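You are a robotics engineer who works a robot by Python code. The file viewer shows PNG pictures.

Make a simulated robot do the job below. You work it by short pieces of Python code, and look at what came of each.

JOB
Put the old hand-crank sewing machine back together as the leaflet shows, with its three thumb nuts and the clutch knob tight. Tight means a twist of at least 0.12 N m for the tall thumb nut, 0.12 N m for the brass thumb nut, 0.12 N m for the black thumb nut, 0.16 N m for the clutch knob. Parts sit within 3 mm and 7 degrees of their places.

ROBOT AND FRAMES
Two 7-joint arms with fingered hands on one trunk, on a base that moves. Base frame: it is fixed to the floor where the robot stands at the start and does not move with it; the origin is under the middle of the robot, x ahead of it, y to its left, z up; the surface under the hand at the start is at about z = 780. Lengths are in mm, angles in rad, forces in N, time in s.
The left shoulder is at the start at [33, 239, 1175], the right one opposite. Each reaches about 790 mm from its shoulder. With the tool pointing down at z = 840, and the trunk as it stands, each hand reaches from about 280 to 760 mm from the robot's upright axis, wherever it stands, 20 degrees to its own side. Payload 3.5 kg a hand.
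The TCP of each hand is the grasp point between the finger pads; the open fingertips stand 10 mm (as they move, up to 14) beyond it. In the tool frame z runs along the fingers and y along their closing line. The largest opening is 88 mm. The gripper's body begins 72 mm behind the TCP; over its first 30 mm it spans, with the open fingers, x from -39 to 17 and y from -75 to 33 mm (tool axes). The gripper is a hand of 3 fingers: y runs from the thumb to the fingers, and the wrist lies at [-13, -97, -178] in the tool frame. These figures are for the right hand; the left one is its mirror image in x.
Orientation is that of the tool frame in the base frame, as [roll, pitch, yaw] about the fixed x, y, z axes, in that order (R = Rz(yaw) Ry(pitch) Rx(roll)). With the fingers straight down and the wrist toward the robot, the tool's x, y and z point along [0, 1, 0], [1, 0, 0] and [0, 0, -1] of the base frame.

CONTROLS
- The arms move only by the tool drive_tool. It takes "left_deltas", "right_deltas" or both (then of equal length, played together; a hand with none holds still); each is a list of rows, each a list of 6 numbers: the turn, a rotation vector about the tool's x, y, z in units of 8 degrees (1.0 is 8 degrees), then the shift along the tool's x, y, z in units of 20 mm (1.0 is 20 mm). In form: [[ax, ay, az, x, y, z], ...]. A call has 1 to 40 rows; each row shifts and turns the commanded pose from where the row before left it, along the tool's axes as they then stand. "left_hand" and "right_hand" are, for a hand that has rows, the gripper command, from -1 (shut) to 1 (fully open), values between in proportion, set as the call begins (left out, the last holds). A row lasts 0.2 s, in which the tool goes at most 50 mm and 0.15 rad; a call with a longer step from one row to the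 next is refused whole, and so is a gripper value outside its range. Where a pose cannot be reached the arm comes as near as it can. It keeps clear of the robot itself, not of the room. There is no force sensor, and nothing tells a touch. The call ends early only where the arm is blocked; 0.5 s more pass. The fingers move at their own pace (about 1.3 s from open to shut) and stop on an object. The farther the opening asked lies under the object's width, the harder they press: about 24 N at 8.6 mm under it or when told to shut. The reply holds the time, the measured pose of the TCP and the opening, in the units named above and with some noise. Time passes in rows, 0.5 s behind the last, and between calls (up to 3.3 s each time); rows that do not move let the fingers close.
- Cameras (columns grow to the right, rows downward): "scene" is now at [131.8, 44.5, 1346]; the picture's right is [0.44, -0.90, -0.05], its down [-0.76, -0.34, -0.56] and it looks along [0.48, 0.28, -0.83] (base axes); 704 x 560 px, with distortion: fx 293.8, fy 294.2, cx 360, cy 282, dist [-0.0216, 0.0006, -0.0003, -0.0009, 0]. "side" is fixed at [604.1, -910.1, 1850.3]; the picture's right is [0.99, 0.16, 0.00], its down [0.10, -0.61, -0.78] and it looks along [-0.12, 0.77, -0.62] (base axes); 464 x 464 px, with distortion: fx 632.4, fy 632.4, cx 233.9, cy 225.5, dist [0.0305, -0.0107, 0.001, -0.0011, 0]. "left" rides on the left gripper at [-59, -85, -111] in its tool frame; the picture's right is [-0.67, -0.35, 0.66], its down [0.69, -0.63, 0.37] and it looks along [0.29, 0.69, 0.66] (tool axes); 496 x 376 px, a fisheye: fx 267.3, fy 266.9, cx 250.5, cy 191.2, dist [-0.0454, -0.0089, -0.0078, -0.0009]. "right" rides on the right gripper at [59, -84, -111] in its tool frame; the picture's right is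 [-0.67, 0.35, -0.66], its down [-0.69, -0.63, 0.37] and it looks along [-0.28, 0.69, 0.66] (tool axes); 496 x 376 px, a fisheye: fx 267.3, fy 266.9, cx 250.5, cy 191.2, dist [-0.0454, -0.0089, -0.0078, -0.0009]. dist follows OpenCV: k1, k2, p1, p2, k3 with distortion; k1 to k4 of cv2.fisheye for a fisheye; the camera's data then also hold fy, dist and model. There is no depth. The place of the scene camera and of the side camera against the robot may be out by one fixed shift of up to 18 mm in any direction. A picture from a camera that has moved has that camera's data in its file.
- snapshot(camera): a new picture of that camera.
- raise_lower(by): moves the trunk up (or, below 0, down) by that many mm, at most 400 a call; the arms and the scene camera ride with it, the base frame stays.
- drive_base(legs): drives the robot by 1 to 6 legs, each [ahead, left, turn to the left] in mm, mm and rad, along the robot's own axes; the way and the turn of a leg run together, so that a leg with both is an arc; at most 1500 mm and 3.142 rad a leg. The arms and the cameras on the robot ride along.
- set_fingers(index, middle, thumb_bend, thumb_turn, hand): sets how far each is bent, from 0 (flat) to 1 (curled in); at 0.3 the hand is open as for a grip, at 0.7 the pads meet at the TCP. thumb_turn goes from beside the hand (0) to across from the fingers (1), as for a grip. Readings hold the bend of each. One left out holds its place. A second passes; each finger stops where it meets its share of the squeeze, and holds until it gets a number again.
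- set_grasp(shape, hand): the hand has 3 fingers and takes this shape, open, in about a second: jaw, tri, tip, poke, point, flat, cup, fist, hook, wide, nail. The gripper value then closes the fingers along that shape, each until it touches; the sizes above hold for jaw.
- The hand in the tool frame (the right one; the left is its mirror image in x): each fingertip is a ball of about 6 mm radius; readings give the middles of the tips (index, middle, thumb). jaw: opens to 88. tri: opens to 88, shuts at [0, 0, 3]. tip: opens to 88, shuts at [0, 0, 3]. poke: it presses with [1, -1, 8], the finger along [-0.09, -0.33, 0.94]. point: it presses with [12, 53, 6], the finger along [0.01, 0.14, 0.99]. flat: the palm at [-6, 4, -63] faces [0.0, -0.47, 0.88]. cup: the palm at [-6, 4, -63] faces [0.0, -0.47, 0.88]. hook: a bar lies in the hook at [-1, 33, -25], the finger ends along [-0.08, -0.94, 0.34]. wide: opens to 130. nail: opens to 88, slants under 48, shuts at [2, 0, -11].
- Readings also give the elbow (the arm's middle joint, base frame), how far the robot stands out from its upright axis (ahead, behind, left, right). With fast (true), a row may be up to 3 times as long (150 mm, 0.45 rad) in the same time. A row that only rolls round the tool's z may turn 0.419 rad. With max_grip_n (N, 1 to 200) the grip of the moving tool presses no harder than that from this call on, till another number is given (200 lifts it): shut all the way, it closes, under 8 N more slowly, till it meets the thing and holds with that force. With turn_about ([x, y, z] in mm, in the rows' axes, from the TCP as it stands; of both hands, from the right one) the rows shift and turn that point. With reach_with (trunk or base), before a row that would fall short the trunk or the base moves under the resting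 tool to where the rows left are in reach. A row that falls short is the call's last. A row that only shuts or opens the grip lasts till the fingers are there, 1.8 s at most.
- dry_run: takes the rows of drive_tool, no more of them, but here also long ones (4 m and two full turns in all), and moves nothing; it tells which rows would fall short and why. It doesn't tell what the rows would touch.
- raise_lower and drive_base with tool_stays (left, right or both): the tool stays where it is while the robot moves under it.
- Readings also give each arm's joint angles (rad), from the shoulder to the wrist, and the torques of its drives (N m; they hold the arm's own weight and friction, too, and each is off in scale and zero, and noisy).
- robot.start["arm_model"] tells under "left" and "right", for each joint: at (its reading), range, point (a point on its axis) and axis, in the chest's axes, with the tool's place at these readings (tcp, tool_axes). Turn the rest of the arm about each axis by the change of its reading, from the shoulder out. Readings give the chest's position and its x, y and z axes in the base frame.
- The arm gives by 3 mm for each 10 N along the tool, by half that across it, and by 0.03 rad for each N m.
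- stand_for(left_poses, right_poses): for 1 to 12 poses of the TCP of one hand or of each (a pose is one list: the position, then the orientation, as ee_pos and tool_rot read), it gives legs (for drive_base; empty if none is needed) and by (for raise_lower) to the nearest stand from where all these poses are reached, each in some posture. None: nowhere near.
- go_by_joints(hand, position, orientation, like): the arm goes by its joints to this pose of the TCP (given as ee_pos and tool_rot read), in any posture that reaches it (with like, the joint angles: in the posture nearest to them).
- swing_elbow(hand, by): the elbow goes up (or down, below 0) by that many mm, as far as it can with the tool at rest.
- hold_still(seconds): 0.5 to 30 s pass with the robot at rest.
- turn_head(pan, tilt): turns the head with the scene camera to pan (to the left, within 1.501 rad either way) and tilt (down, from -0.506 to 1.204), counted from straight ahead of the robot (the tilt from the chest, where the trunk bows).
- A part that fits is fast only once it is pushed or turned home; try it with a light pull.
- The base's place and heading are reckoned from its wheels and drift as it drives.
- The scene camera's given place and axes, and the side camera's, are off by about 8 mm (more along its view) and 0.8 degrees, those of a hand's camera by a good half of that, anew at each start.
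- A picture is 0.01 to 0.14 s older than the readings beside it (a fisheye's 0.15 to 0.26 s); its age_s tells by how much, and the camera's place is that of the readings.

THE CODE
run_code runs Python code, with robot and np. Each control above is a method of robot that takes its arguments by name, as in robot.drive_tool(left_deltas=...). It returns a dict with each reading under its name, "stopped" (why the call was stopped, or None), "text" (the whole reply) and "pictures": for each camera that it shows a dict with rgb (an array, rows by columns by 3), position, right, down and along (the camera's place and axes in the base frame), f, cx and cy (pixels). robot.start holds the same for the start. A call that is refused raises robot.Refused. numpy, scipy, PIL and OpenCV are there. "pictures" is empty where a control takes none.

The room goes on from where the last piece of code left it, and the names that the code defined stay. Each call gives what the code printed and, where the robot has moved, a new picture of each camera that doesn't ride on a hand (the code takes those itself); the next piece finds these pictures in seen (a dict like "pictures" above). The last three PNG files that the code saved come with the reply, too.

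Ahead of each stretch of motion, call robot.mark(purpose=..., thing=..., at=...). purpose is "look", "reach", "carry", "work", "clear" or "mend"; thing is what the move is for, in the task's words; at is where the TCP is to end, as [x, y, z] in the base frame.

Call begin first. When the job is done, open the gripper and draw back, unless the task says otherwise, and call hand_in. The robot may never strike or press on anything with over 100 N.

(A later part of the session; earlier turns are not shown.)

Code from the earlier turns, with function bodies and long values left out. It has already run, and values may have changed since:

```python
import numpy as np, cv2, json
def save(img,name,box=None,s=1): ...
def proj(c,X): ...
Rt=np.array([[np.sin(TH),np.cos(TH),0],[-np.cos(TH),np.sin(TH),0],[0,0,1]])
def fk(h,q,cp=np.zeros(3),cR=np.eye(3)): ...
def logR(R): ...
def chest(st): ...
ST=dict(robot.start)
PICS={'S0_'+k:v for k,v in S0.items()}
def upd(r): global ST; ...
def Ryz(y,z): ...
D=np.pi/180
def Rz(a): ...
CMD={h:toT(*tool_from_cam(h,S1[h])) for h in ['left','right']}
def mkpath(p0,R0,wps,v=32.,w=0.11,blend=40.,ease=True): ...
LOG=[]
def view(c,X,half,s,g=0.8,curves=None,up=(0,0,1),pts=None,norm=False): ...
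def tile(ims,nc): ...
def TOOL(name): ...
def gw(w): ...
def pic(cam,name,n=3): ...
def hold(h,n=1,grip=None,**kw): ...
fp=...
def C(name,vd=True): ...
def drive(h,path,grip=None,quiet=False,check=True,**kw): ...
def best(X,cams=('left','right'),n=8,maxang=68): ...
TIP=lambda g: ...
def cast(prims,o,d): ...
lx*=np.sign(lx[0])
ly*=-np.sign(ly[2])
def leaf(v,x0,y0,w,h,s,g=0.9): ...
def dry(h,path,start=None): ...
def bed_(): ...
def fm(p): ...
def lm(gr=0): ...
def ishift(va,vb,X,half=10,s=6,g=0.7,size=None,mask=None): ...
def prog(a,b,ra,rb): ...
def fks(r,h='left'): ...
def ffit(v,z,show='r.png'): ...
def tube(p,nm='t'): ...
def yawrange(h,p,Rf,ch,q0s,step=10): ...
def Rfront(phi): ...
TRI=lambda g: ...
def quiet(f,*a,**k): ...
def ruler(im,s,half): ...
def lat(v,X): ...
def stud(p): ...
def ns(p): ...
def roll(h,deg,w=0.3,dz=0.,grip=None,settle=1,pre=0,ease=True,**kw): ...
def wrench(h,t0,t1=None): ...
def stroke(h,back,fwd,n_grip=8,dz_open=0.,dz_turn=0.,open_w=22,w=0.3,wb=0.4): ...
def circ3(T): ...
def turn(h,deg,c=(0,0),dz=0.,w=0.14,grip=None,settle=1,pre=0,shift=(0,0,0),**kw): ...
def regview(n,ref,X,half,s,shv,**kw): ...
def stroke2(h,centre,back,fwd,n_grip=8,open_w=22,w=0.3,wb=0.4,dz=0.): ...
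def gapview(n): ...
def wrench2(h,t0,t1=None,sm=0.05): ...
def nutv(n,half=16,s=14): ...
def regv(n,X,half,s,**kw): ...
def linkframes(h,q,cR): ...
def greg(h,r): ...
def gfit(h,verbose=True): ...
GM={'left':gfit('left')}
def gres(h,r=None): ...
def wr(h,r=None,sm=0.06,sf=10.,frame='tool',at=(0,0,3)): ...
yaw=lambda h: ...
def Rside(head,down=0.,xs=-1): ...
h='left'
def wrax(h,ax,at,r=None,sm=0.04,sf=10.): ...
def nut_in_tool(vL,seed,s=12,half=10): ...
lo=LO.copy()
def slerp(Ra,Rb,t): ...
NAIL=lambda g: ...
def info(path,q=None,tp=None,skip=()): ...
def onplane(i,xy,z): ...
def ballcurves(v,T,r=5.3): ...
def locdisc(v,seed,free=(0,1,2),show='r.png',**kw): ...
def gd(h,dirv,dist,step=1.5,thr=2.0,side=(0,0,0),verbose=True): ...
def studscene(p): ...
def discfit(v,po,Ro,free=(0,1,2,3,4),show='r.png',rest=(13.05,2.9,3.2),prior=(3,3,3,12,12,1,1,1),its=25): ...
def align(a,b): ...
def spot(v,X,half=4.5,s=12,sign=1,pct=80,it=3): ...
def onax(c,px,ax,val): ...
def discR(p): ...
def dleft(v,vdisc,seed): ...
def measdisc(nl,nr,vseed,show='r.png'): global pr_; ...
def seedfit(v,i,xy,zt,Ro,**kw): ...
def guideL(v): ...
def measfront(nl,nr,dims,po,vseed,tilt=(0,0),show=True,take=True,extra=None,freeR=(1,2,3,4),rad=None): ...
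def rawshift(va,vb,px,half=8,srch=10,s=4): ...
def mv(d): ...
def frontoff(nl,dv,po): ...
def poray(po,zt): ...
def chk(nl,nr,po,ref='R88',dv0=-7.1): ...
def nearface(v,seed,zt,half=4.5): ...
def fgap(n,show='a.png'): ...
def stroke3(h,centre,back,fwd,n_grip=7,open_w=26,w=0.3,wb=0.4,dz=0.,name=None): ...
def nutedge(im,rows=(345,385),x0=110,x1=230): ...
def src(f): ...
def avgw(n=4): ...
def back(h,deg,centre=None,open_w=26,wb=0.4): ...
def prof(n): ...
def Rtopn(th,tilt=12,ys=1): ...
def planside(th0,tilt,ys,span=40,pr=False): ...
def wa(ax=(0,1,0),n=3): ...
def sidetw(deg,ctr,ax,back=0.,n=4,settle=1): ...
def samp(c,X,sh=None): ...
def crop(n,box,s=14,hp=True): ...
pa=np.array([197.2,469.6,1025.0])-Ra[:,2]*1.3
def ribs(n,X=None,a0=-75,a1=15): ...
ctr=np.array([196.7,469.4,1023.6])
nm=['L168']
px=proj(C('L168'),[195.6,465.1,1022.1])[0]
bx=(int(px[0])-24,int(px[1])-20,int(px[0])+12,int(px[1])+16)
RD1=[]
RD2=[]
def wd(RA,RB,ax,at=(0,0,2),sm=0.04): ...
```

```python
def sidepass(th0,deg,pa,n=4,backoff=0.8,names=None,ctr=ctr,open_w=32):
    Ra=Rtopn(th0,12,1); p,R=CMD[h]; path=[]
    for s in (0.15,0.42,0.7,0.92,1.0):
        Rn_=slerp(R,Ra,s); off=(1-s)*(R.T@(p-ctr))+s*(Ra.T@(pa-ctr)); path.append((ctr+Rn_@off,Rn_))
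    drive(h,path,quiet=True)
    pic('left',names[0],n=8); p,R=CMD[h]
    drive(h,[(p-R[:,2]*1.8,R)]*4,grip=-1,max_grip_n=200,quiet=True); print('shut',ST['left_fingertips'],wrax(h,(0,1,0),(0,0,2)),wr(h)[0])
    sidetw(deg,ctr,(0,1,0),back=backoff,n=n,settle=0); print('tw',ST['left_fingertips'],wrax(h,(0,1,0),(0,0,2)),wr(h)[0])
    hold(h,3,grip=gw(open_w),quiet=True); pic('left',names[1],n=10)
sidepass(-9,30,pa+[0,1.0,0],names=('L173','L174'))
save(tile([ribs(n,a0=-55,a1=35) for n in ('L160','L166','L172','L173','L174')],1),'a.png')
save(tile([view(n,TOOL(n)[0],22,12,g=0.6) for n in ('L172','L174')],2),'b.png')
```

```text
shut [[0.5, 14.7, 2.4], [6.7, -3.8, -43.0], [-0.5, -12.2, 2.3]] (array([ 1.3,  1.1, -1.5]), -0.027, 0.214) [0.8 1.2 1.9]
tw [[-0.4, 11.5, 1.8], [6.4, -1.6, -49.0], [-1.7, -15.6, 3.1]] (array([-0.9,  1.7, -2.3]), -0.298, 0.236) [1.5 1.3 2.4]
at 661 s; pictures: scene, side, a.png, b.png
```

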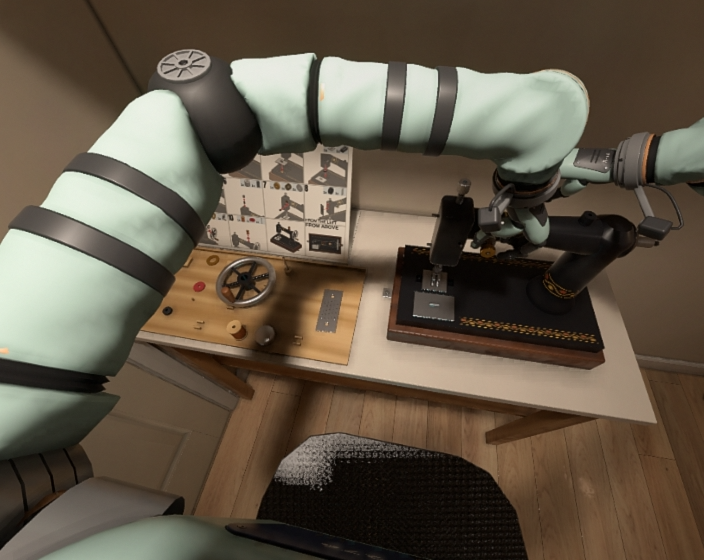

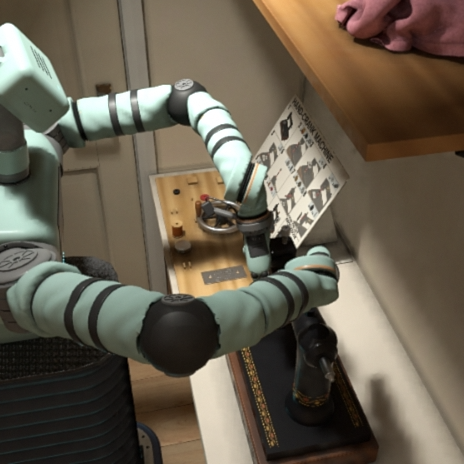

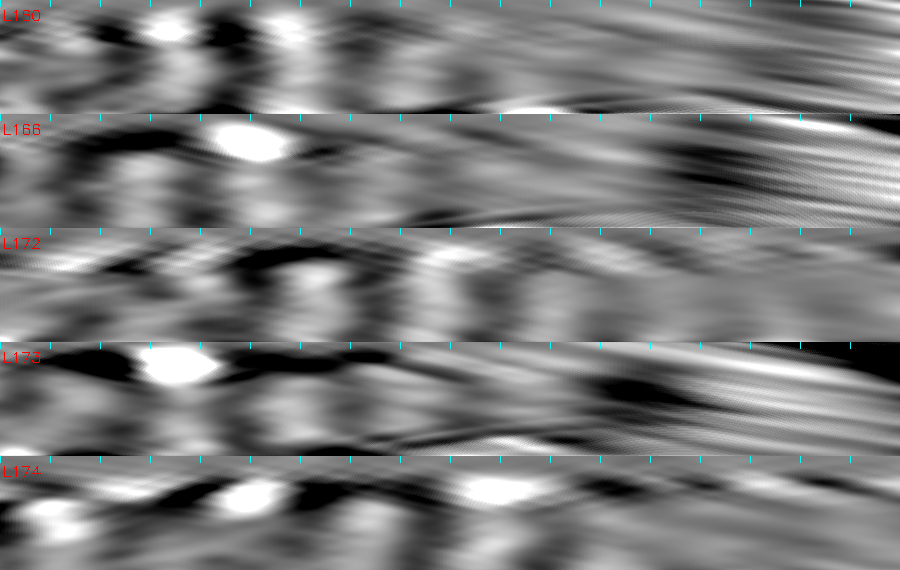

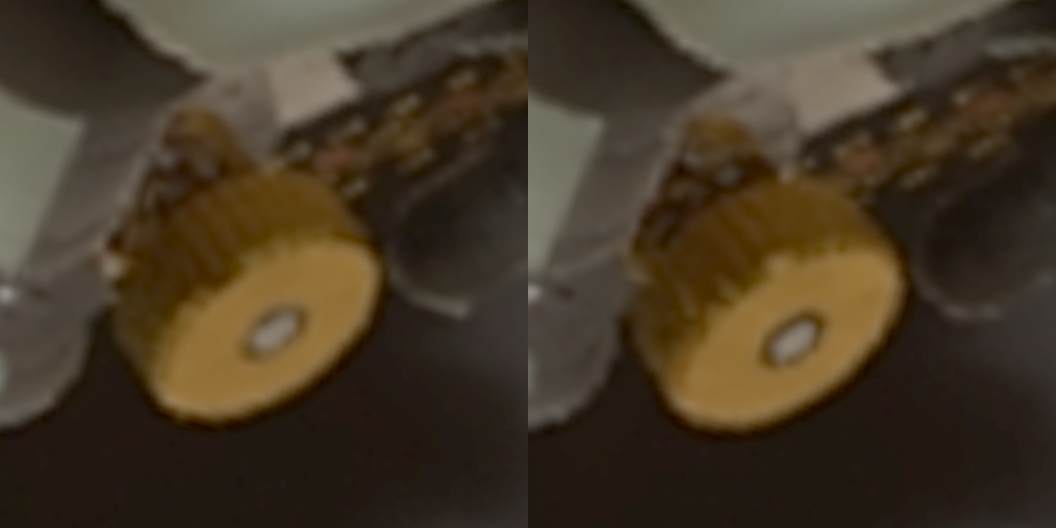

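```python
sidepass(-11,42,pa+[0,1.0,0],n=5,backoff=1.0,names=('L175','L176'))
save(tile([ribs(n,a0=-55,a1=35) for n in ('L172','L173','L174','L175','L176')],1),'a.png')
save(tile([view(n,TOOL(n)[0],22,12,g=0.6) for n in ('L175','L176')],2),'b.png')
```

```text
Traceback (most recent call last):
  File "code355", line 1, in <module>
    sidepass(-11,42,pa+[0,1.0,0],n=5,backoff=1.0,names=('L175','L176'))
    ~~~~~~~~^^^^^^^^^^^^^^^^^^^^^^^^^^^^^^^^^^^^^^^^^^^^^^^^^^^^^^^^^^^
  File "code354", line 5, in sidepass
    drive(h,path,quiet=True)
    ~~~~~^^^^^^^^^^^^^^^^^^^
  File "code87", line 11, in drive
    r=upd(robot.drive_tool(**a,**kw)); CMD[h]=seg_[-1]
          ~~~~~~~~~~~~~~~~^^^^^^^^^^
Refused: row 3 steps farther than a row can; nothing moved
at 661 s; pictures: scene, side
```

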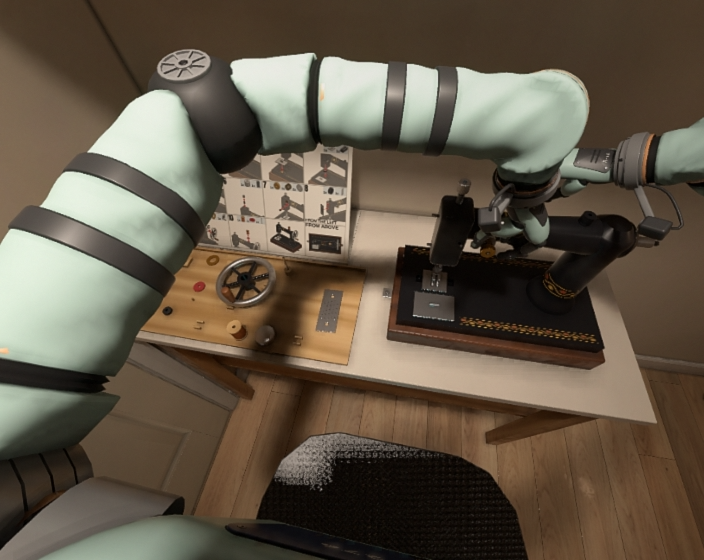

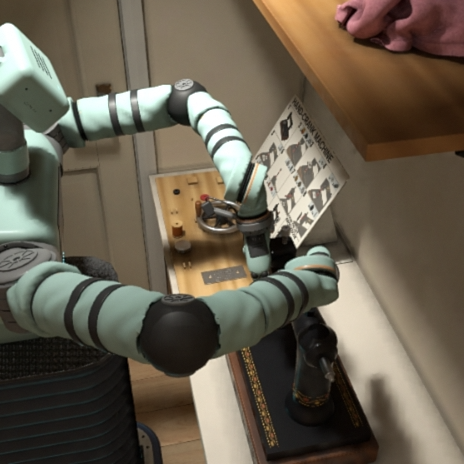

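```python
def sidepass(th0,deg,pa,n=4,backoff=0.8,names=None,ctr=ctr,open_w=32):
    Ra=Rtopn(th0,12,1); p,R=CMD[h]; path=[]; m=int(np.ceil(np.linalg.norm(logR(R.T@Ra))/0.14)); wts=np.ones(m+1); wts[0]=wts[-1]=0.5
    for s in np.cumsum(wts)/wts.sum():
        Rn_=slerp(R,Ra,min(s,1)); off=(1-s)*(R.T@(p-ctr))+s*(Ra.T@(pa-ctr)); path.append((ctr+Rn_@off,Rn_))
    drive(h,path,quiet=True)
    pic('left',names[0],n=8); p,R=CMD[h]
    drive(h,[(p-R[:,2]*1.8,R)]*4,grip=-1,max_grip_n=200,quiet=True); print('shut',ST['left_fingertips'],wrax(h,(0,1,0),(0,0,2)),wr(h)[0])
    sidetw(deg,ctr,(0,1,0),back=backoff,n=n,settle=0); print('tw',ST['left_fingertips'],wrax(h,(0,1,0),(0,0,2)),wr(h)[0])
    hold(h,3,grip=gw(open_w),quiet=True); pic('left',names[1],n=10); print('open',wrax(h,(0,1,0),(0,0,2)))
sidepass(-11,42,pa+[0,1.0,0],n=5,backoff=1.0,names=('L175','L176'))
save(tile([ribs(n,a0=-55,a1=35) for n in ('L172','L173','L174','L175','L176')],1),'a.png')
save(tile([view(n,TOOL(n)[0],22,12,g=0.6) for n in ('L175','L176')],2),'b.png')
```

```text
shut [[0.2, 12.2, 2.8], [8.7, -3.1, -42.2], [0.1, -14.4, 1.7]] (array([1.9, 1.4, 2.9]), -0.108, 0.212) [ 1.9  3.  -2.1]
tw [[-0.1, 9.9, 2.5], [7.2, -3.1, -49.0], [-1.0, -14.9, 2.4]] (array([4.6, 1.6, 7.5]), -0.218, 0.232) [ 3.6  1.  -8.7]
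open (array([-0.3,  0. ,  0.8]), -0.051, 0.232)
at 666 s; pictures: scene, side, a.png, b.png
```

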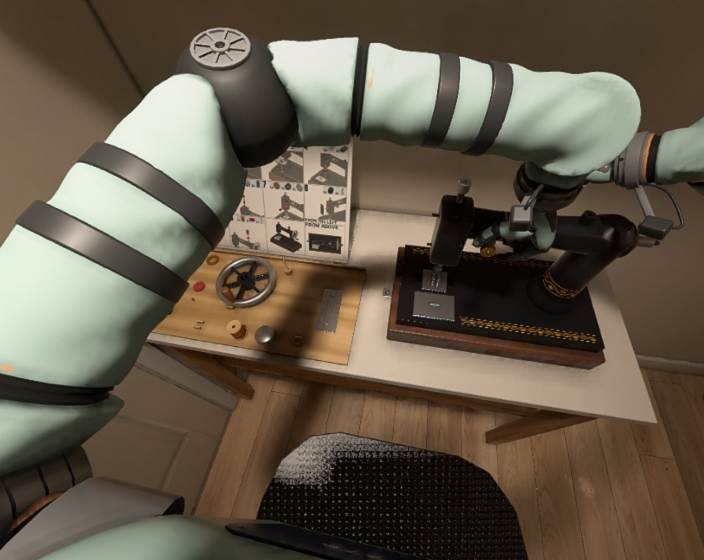

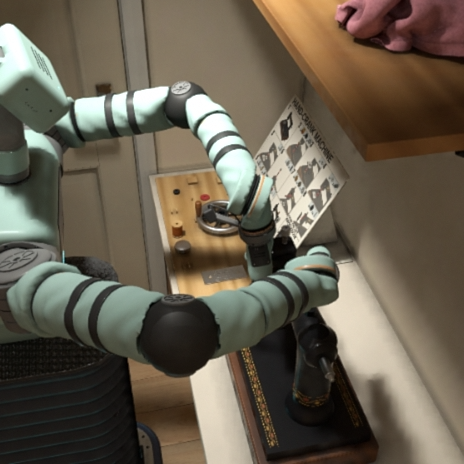

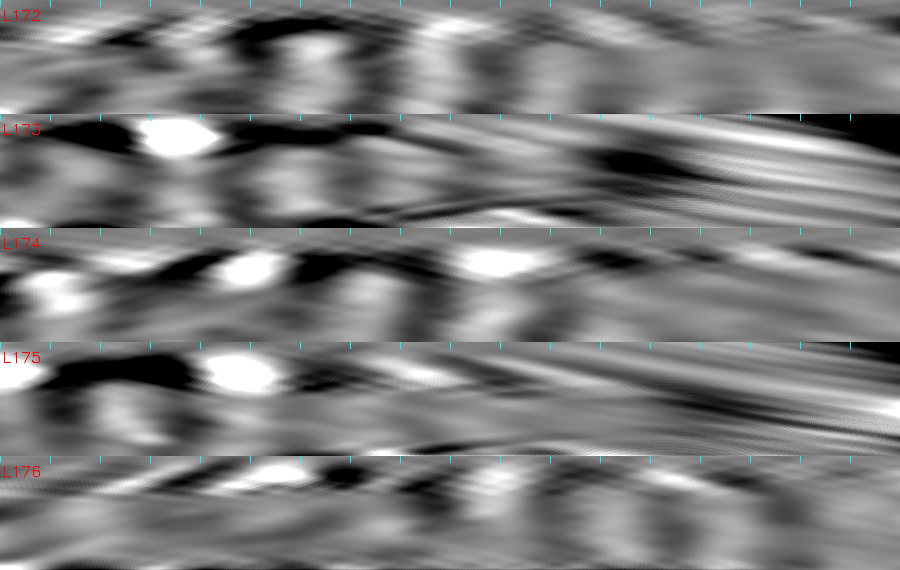

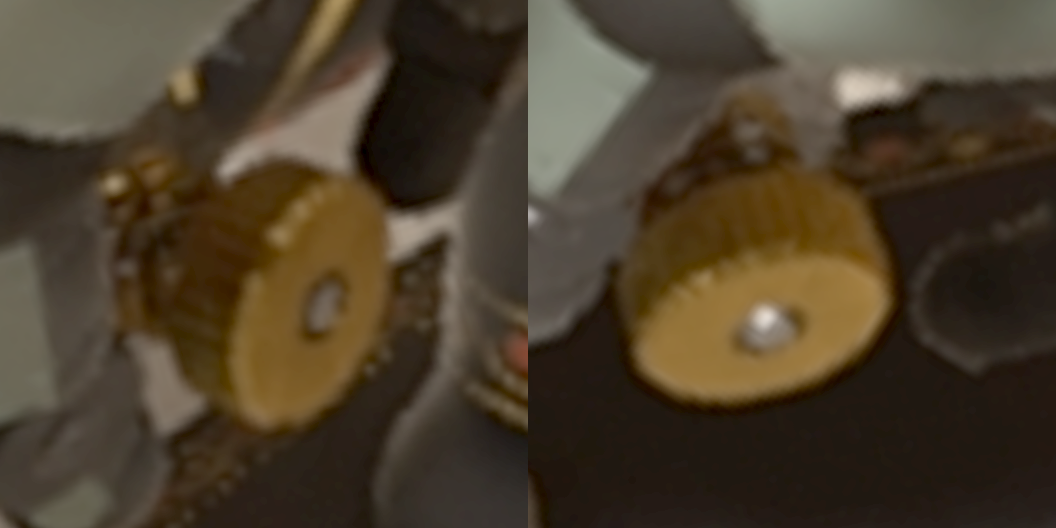

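```python
L=[(n,c['st']['clock']) for n,c in PICS.items() if 'st' in c and 370<c['st']['clock']<421]; print(L)
nm=[n for n,t in L if n[0]=='R' and t>404]
save(tile([view(n,[144.4,530.5,1089],16,9,g=0.8) for n in nm],4),'a.png'); print(nm)
```

```text
[('R73', 373.6), ('L103', 373.6), ('R74', 376.0), ('L104', 376.0), ('K0', 410.7), ('K1', 411.9), ('K2', 413.3), ('K3', 414.2), ('K4', 415.2), ('R75', 390.3), ('R76', 396.5), ('L105', 396.5), ('KR0', 398.0), ('KR1', 411.9), ('KR2', 413.3), ('KR3', 414.2), ('KR4', 415.2), ('K5', 415.8), ('KR5', 415.8), ('R77', 405.0), ('R78', 408.8), ('L106', 408.8), ('K6', 416.7), ('KR6', 416.7)]
['R77', 'R78']
at 666 s; pictures: a.png
```

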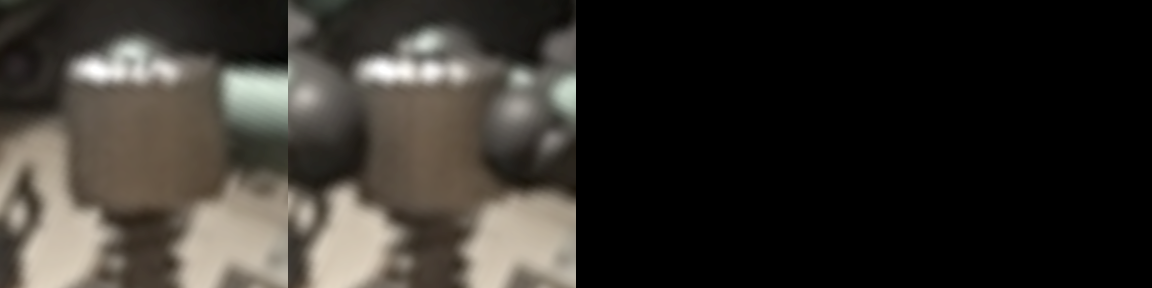

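```python
ims=[]
for n in ['R78','KR1','KR2','KR3','KR4','KR5','KR6']:
    im=regview(n,'R78',[144.4,530.5,1092],(14,7),20,(0,0),g=1.0); im[::6,::40]=(255,0,0); cv2.putText(im,n,(2,20),0,.6,(0,255,255),1); ims.append(im)
save(tile(ims,2),'a.png')
```

```text
at 666 s; pictures: a.png
```

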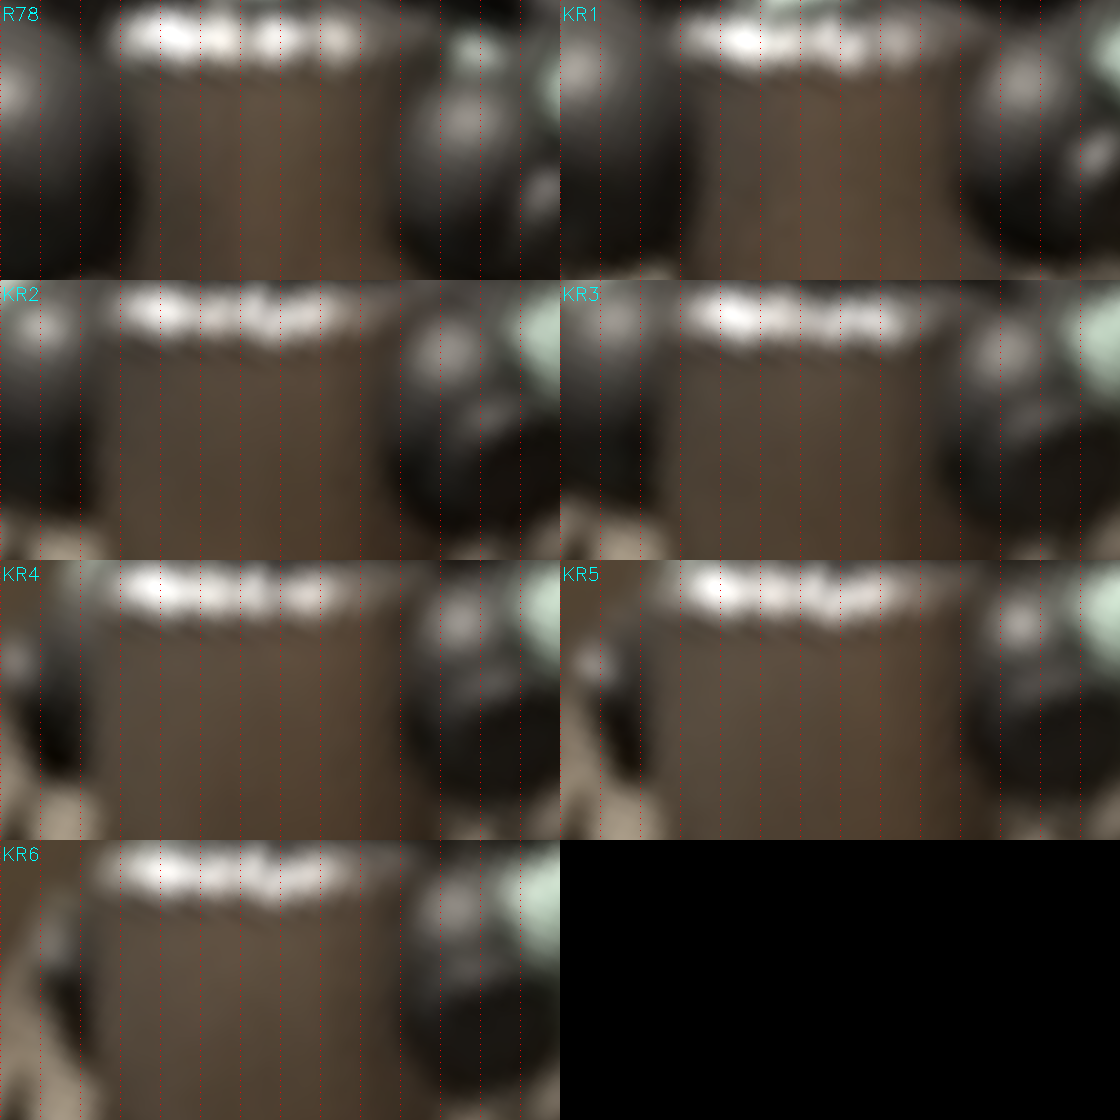

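```python
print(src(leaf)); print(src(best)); print(fp)
print([(n,c['st']['clock']) for n,c in PICS.items() if 'st' in c and n[0]=='L' and c['st']['clock']<300])
X=np.array([-72,448.7,789.8])
save(tile([view(n,X,(40,62),5,g=0.8,up=(0,1,0)) for n in ('L65','L47','L15')],3),'a.png')
```

```text
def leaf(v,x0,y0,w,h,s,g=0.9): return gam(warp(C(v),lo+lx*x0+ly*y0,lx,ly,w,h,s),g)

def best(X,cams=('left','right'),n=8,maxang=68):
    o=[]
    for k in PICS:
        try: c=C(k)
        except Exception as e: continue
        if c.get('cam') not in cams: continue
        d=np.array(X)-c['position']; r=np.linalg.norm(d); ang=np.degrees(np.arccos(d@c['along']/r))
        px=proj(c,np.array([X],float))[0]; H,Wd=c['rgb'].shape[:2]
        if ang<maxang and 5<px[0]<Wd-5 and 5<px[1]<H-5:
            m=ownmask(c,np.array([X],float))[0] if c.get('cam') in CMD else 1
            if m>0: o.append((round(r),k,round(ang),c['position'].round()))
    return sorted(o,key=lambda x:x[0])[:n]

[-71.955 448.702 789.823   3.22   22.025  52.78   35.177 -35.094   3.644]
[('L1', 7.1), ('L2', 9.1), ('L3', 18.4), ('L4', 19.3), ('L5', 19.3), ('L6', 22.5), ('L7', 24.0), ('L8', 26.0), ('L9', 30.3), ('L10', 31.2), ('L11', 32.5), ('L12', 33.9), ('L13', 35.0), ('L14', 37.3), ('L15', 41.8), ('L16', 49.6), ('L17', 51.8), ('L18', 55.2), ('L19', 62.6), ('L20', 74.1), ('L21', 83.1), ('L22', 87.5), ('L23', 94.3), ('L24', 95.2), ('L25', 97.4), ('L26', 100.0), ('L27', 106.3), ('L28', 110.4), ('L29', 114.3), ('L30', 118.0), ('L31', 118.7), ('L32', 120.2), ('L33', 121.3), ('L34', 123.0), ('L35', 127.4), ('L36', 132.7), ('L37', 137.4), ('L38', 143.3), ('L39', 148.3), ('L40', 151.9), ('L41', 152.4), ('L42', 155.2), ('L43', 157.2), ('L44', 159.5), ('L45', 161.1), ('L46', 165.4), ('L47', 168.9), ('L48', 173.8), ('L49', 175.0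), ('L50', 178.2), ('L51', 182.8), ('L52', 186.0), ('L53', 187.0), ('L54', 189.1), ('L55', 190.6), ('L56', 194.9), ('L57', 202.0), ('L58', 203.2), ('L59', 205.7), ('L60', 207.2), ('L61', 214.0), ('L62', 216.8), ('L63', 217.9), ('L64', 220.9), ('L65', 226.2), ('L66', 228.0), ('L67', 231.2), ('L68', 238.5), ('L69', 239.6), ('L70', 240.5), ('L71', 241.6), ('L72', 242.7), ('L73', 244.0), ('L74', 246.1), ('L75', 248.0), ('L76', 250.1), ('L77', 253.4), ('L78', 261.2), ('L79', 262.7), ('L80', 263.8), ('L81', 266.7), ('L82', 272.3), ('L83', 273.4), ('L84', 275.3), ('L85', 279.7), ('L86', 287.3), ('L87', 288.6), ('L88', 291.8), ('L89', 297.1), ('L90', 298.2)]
at 666 s; pictures: a.png
```

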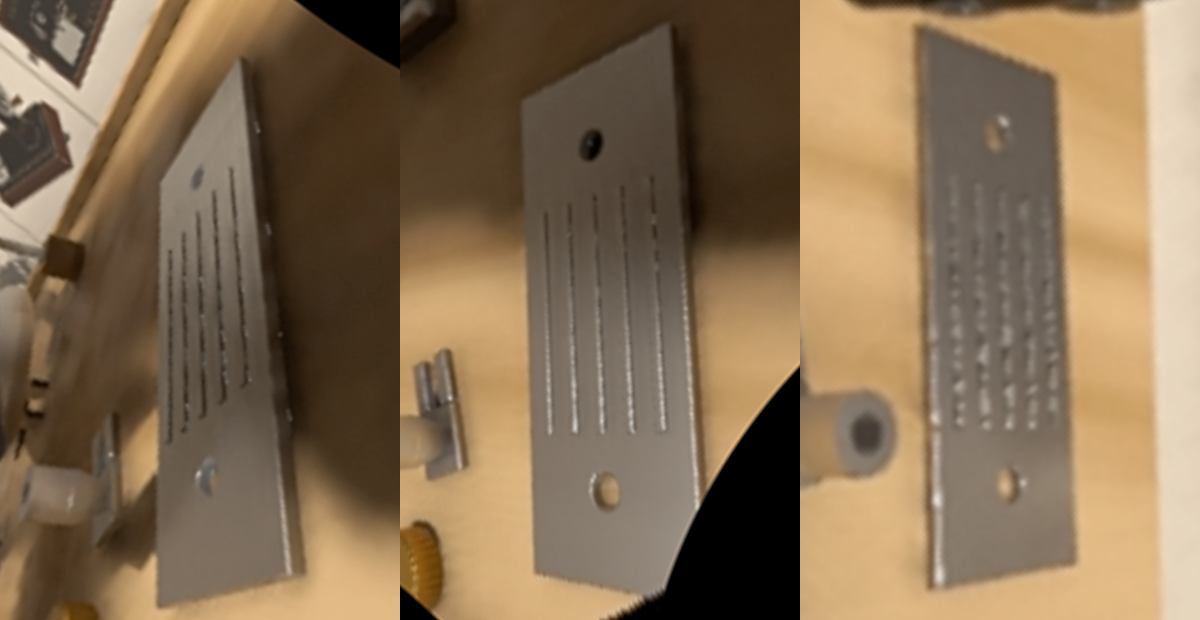

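```python
print(lo,lx,ly)
save(leaf('L2',0,0,430,360,2.4),'a.png')
print(best([115,521,1000],n=12))
save(tile([view(n,[118,521,1000],(45,75),5,g=0.6) for n in ('L112','L120')],2),'b.png')
```

```text
[-478.  738. 1030.] [ 1.     0.005 -0.   ] [ 0.002 -0.507 -0.862]
[(135, 'L142', 41, array([  92.,  389., 1000.])), (147, 'L141', 41, array([ 90., 376., 998.])), (151, 'L140', 41, array([ 90., 372., 999.])), (152, 'L139', 41, array([ 90., 371., 999.])), (157, 'L137', 42, array([ 90., 366., 999.])), (157, 'L138', 42, array([ 90., 366., 999.])), (158, 'L124', 39, array([ 105.,  370., 1045.])), (160, 'L148', 42, array([103., 363., 980.])), (161, 'L136', 41, array([  87.,  363., 1001.])), (161, 'L147', 42, array([102., 362., 978.])), (170, 'L123', 40, array([ 108.,  357., 1047.])), (172, 'L112', 43, array([ 98., 350., 999.]))]
at 666 s; pictures: a.png, b.png
```

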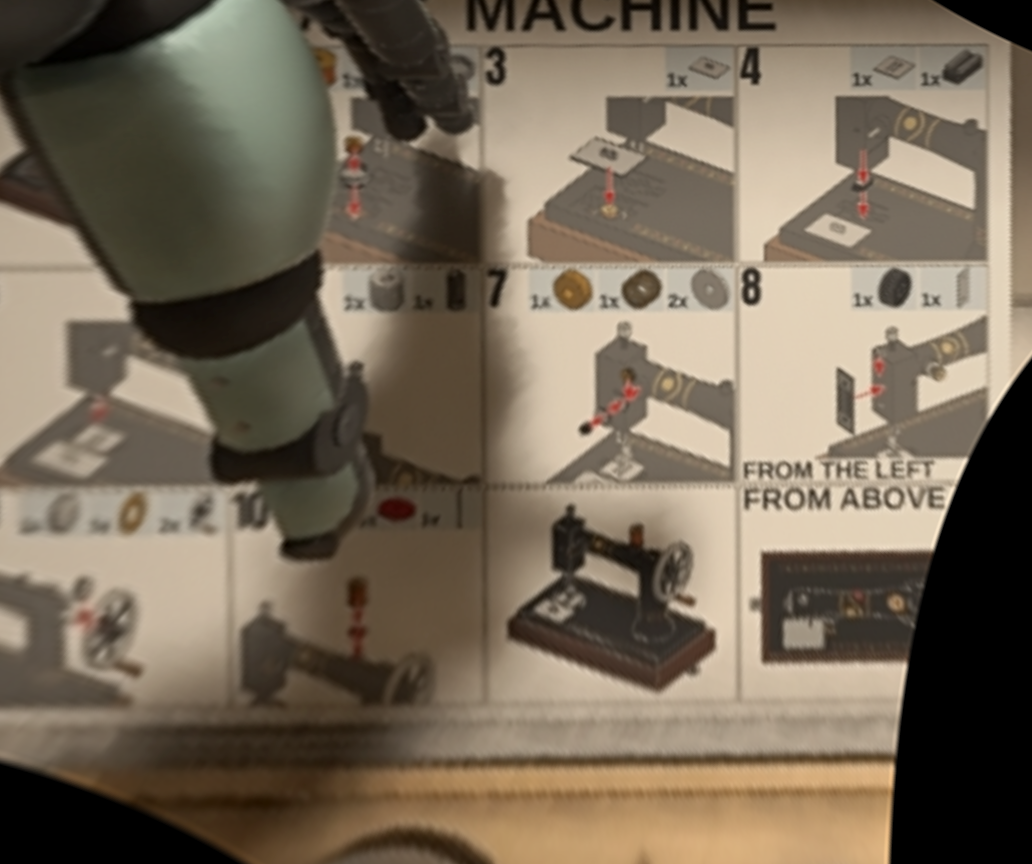

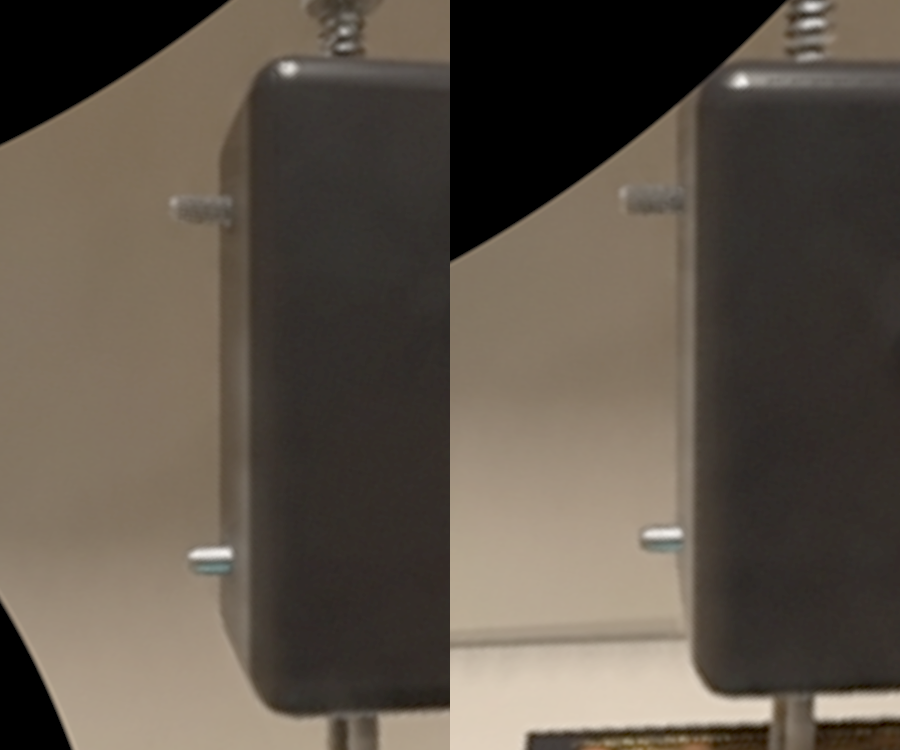

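```python
for hh,c,r in LOG:
    if hh=='left' and 115<r['clock']<232:
        t=r['left_fingertips']; print(r['clock'],c[0].round(0),c[1][:,2].round(2),t[0],t[2],'M' if t[1][2]>-30 else '',r['left_width'])
```

```text
115.8 [-466.  513.  798.] [ 0.01  0.03 -1.  ] [-2.4, 16.6, -9.7] [-1.7, -16.8, -10.3]  20.5
116.4 [-466.  513.  797.] [ 0.01  0.03 -1.  ] [-2.4, 16.6, -9.7] [-1.7, -16.8, -10.3]  20.5
116.9 [-466.  513.  795.] [ 0.01  0.03 -1.  ] [-2.4, 16.6, -9.7] [-1.7, -16.8, -10.3]  20.6
117.3 [-466.  513.  794.] [ 0.01  0.03 -1.  ] [-2.4, 16.6, -9.7] [-0.1, -17.4, -12.2]  21.3
118.0 [-466.  513.  792.] [ 0.01  0.03 -1.  ] [-1.6, 15.3, -9.8] [-0.1, -17.4, -12.2]  20.9
118.7 [-466.  513.  792.] [ 0.01  0.03 -1.  ] [-3.1, 8.6, -10.8] [-1.7, -12.3, -12.0]  12.5
120.2 [-466.  513.  800.] [ 0.01  0.03 -1.  ] [-8.9, 3.4, -10.7] [-2.1, -9.9, -11.0]  1.3
121.3 [-466.  513.  800.] [ 0.01  0.03 -1.  ] [-3.7, 5.0, -9.8] [-3.4, -8.9, -10.6]  0.7
123.0 [-460.  509.  824.] [ 0.01  0.03 -1.  ] [-2.3, 5.7, -10.0] [-3.4, -8.9, -10.6]  0.8
127.4 [143. 463. 857.] [-0.09  0.03 -1.  ] [-2.5, 3.4, -9.2] [-1.0, -9.4, -11.4]  0.4
137.4 [142. 464. 857.] [-0.11  0.14 -0.98] [-3.1, 1.8, -10.8] [-2.1, -7.4, -11.7]  0.0
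139.8 [  0. 452. 865.] [-0.03  0.11 -0.99] [-0.3, 31.3, -8.0] [0.3, -32.4, -8.6]  51.0
143.3 [ -9. 455. 815.] [-0.03  0.11 -0.99] [-7.2, 12.8, 2.6] [0.4, -11.9, 2.0] M 16.6
145.3 [ -6. 454. 801.] [-0.13  0.09 -0.99] [-7.5, 14.4, 3.8] [0.3, -14.4, 2.8] M 13.5
146.0 [ -7. 454. 800.] [-0.13  0.09 -0.99] [-7.5, 14.4, 3.8] [0.9, -14.2, 2.1] M 14.5
146.6 [ -7. 454. 798.] [-0.13  0.09 -0.99] [-7.5, 14.4, 3.8] [1.0, -14.3, 1.8] M 16.2
147.7 [ -7. 454. 798.] [-0.13  0.09 -0.99] [-6.7, 6.1, 4.2] [0.0, -8.3, 1.6] M 1.5
148.3 [ -7. 454. 798.] [-0.13  0.09 -0.99] [-5.9, 5.5, 3.8] [0.0, -8.3, 1.6] M 0.8
151.9 [146. 462. 870.] [ 0.04  0.12 -0.99] [-7.2, 1.3, 4.0] [-0.3, -1.9, 0.1] M 0.3
155.2 [127. 455. 870.] [ 0.01  0.09 -1.  ] [-7.4, 16.4, 3.2] [-1.0, -16.7, 3.1] M 21.0
157.2 [126. 455. 867.] [ 0.01  0.09 -1.  ] [-7.6, 6.5, 3.2] [-0.3, -8.2, 3.5] M 1.0
159.5 [140. 461. 868.] [-0.    0.09 -1.  ] [-8.4, 6.1, 2.9] [0.0, -8.4, 2.2] M 2.1
161.1 [147. 462. 866.] [-0.    0.09 -1.  ] [-8.4, 6.1, 2.9] [-0.4, -9.8, 2.4] M 2.2
162.0 [146. 462. 864.] [-0.    0.09 -1.  ] [-8.4, 6.1, 2.9] [0.0, -7.7, 2.0] M 2.2
165.4 [136. 447. 904.] [-0.    0.09 -1.  ] [-6.6, 17.8, 2.4] [0.7, -18.6, 2.4] M 25.9
168.0 [-107.  512.  857.] [-0.74 -0.06 -0.67] [-6.6, 17.8, 2.4] [0.7, -18.6, 2.4] M 25.9
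173.8 [-143.  540.  801.] [-0.74 -0.06 -0.67] [0.1, 16.7, 3.7] [-0.6, -16.6, 2.2]  22.3
174.6 [-143.  540.  799.] [-0.74 -0.06 -0.67] [0.1, 16.7, 3.7] [-0.6, -16.6, 2.2]  22.3
175.0 [-143.  540.  798.] [-0.74 -0.06 -0.67] [0.1, 16.7, 3.7] [1.0, -18.4, 2.2]  21.9
175.6 [-142.  540.  798.] [-0.74 -0.06 -0.67] [-0.2, 16.9, 2.7] [1.0, -18.4, 2.2]  21.9
176.8 [-142.  540.  798.] [-0.74 -0.06 -0.67] [0.3, 12.6, 3.5] [0.0, -12.2, 2.5]  11.8
178.2 [-140.  536.  822.] [-0.74 -0.06 -0.67] [0.3, 12.6, 3.5] [0.0, -12.2, 2.5]  11.8
182.8 [145. 522. 867.] [-0.    0.74 -0.67] [-0.3, 13.0, 3.3] [0.4, -12.0, 2.1]  11.7
184.2 [144. 521. 863.] [-0.02  0.74 -0.67] [-0.3, 13.0, 3.3] [1.3, -10.1, 1.4]  11.7
184.9 [144. 521. 861.] [-0.02  0.74 -0.67] [-0.3, 13.0, 3.3] [1.3, -10.1, 1.4]  11.7
185.5 [144. 521. 859.] [-0.02  0.74 -0.67] [-0.3, 13.0, 3.3] [1.3, -10.1, 1.4]  11.7
186.0 [144. 521. 857.] [-0.02  0.74 -0.67] [-0.3, 13.0, 3.3] [1.3, -10.1, 1.4]  11.6
187.0 [144. 519. 857.] [-0.02  0.74 -0.67] [-0.3, 13.0, 3.3] [1.0, -11.2, 3.7]  11.7
189.1 [144. 517. 859.] [-0.02  0.74 -0.67] [-0.3, 13.0, 3.3] [-0.6, -12.2, 2.8]  11.3
190.6 [144. 518. 856.] [-0.02  0.74 -0.67] [-1.6, 13.5, 3.9] [-0.1, -11.1, 1.5]  10.8
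191.5 [144. 520. 855.] [-0.02  0.74 -0.67] [0.8, 12.1, 2.0] [0.2, -12.3, 2.8]  11.9
194.9 [141. 492. 881.] [-0.02  0.74 -0.67] [0.1, 18.9, 3.7] [-0.1, -18.9, 2.2]  24.3
202.0 [-486.  433.  814.] [ 0.01 -0.69 -0.72] [0.0, 34.3, 2.9] [0.1, -36.2, 1.7]  57.5
203.2 [-485.  431.  798.] [-0.   -0.69 -0.72] [0.0, 34.3, 2.9] [0.1, -36.2, 1.7]  57.5
204.0 [-486.  433.  800.] [-0.   -0.69 -0.72] [0.0, 34.3, 2.9] [0.1, -36.2, 1.7]  57.5
205.7 [-486.  433.  800.] [-0.   -0.69 -0.72] [-0.5, 28.2, 3.7] [-0.4, -30.0, 2.3]  46.0
207.2 [-484.  431.  814.] [-0.   -0.69 -0.72] [-0.5, 28.2, 3.7] [-0.4, -30.0, 2.3]  46.0
214.0 [146. 520. 866.] [ 0.    0.69 -0.72] [-0.8, 27.6, 2.9] [-0.4, -30.0, 2.3]  45.5
215.1 [147. 520. 862.] [ 0.02  0.71 -0.7 ] [-0.8, 27.6, 2.9] [-0.4, -30.0, 2.3]  45.5
215.7 [147. 520. 861.] [ 0.02  0.71 -0.7 ] [-0.8, 27.6, 2.9] [-0.4, -30.0, 2.3]  45.5
216.4 [147. 520. 859.] [ 0.02  0.71 -0.7 ] [-0.8, 27.6, 2.9] [1.4, -30.7, 1.6]  45.5
216.8 [147. 520. 858.] [ 0.02  0.71 -0.7 ] [-0.8, 27.6, 2.9] [1.4, -30.7, 1.6]  45.5
217.9 [147. 519. 858.] [ 0.02  0.71 -0.7 ] [-0.8, 27.6, 2.9] [0.1, -31.7, 3.0]  45.2
220.9 [144. 491. 884.] [ 0.02  0.71 -0.7 ] [-0.2, 32.4, 3.1] [-0.9, -34.0, 2.2]  51.8
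226.2 [-127.  421.  821.] [-0.75 -0.33 -0.57] [-0.7, 16.4, 3.4] [-0.6, -17.2, 2.3]  23.2
228.0 [-125.  424.  800.] [-0.75 -0.33 -0.57] [-0.7, 16.4, 3.4] [-0.6, -17.2, 2.3]  23.2
229.8 [-125.  424.  800.] [-0.75 -0.33 -0.57] [-1.1, 9.8, 2.9] [0.8, -11.6, 2.2]  10.0
231.2 [-125.  424.  818.] [-0.75 -0.33 -0.57] [-1.1, 9.8, 2.9] [0.8, -11.6, 2.2]  10.0
at 666 s; pictures: none, as the robot has not moved
```

```python
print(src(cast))
PL=np.array([-72,448.7,788.3]); yw=3.22*D
Rp=Ryz(np.array([np.cos(yw),np.sin(yw),0]),np.array([0,0,-1.])); print(Rp)
Rm=Rside(0,0,-1); print(Rm)
p0,R0=CMD['left']
path=mkpath(p0,R0,[(p0-R0[:,2]*40+[0,-10,0],R0)]); q1=info(path,tp=TIP(45))
for Rp_,Rm_ in [(Rp,Rm),(Rp@Rz(np.pi),Rm),(Rp@Rz(np.pi),Rm@Rz(np.pi))]:
    pa_=mkpath(*path[-1],[(np.array([120,410,1060]),slerp(R0,Rp_,0.4)),(np.array([-30,440,900]),Rp_),(PL+[0,0,-3],Rp_)],w=0.13)
    q2=info(pa_,q=q1,tp=NAIL(65),skip=('tray',))
    pb=mkpath(*pa_[-1],[(PL+[0,0,70],Rp_),(np.array([40,510,990]),Rm_),(np.array([123,521,998.5]),Rm_)],w=0.11)
    q3=info(pb,q=q2,tp=NAIL(55),skip=('tray',))
```

```text
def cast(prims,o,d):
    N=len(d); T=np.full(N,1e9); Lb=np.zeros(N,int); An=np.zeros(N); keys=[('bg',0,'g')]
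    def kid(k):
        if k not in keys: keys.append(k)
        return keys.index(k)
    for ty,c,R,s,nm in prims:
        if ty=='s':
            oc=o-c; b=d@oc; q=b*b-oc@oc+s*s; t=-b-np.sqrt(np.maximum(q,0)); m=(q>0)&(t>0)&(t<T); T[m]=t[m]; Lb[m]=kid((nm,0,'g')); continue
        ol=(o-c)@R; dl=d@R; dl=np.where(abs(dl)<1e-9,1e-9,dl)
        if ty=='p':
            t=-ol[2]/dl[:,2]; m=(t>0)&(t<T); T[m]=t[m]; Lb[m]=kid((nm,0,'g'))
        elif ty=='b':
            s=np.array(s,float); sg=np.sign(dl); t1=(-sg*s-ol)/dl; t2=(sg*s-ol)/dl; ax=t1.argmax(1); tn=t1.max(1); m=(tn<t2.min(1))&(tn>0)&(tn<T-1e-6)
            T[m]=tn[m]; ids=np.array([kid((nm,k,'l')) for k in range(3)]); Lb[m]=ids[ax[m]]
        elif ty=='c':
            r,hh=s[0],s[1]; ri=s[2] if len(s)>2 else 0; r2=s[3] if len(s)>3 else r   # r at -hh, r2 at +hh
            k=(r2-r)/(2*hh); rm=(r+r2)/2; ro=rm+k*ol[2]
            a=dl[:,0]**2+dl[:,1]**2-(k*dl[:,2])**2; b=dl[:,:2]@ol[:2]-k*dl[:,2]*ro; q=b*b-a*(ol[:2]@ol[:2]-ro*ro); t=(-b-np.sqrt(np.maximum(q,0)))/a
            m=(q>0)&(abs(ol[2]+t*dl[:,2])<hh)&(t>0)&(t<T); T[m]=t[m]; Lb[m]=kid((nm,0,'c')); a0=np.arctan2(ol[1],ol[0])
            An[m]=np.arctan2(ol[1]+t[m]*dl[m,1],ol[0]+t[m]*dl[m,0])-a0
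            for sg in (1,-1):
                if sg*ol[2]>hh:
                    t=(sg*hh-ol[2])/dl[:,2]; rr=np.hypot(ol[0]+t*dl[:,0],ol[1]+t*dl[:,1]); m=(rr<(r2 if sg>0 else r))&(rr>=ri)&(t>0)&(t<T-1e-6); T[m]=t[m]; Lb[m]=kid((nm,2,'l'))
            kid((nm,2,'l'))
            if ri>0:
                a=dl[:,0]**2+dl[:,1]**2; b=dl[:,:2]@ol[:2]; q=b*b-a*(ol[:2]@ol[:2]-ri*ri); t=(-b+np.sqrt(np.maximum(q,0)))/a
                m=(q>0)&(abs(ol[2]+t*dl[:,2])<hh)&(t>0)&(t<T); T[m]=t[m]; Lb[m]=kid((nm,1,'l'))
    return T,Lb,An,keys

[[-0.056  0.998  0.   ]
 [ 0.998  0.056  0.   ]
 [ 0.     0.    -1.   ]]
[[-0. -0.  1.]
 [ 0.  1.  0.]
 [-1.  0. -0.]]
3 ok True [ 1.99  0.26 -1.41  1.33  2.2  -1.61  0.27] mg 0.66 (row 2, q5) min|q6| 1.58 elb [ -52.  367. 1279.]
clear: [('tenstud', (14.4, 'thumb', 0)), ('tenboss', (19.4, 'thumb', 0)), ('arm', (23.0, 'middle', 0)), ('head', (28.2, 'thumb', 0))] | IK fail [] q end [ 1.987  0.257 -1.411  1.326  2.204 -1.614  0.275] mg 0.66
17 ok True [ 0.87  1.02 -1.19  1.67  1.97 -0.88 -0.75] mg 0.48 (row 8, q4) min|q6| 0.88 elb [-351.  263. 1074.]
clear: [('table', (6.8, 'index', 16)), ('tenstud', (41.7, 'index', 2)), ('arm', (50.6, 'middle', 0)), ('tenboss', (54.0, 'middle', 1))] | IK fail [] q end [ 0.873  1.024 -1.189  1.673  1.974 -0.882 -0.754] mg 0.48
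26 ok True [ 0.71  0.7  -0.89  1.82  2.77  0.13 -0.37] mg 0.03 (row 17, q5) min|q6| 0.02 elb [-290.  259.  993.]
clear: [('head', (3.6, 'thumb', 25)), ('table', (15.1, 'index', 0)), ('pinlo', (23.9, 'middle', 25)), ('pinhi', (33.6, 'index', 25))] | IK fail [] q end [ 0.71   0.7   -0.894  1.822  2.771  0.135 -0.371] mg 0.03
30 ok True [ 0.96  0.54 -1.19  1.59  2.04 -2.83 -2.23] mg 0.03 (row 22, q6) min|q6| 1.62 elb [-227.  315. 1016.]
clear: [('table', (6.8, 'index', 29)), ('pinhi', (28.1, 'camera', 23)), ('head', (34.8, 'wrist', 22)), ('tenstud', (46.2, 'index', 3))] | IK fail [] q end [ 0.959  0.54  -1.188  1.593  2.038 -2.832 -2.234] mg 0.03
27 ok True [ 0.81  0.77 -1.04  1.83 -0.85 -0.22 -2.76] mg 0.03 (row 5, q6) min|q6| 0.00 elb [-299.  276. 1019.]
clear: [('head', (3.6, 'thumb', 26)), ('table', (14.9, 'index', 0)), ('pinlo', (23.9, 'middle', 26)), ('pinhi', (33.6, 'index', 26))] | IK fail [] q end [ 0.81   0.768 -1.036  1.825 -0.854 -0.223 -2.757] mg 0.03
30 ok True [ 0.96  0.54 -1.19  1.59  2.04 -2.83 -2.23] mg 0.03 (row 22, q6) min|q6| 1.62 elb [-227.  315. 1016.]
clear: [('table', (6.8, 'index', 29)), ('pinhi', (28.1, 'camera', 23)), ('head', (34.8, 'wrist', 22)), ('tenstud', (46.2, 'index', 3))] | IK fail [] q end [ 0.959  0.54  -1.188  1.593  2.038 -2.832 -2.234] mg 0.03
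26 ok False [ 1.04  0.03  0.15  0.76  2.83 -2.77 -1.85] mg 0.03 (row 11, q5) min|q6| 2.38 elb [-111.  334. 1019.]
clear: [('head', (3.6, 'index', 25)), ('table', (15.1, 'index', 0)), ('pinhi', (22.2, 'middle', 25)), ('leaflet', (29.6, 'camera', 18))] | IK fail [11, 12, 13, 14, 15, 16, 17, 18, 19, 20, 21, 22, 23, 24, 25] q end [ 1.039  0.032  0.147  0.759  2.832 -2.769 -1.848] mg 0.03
at 666 s; pictures: none, as the robot has not moved
```

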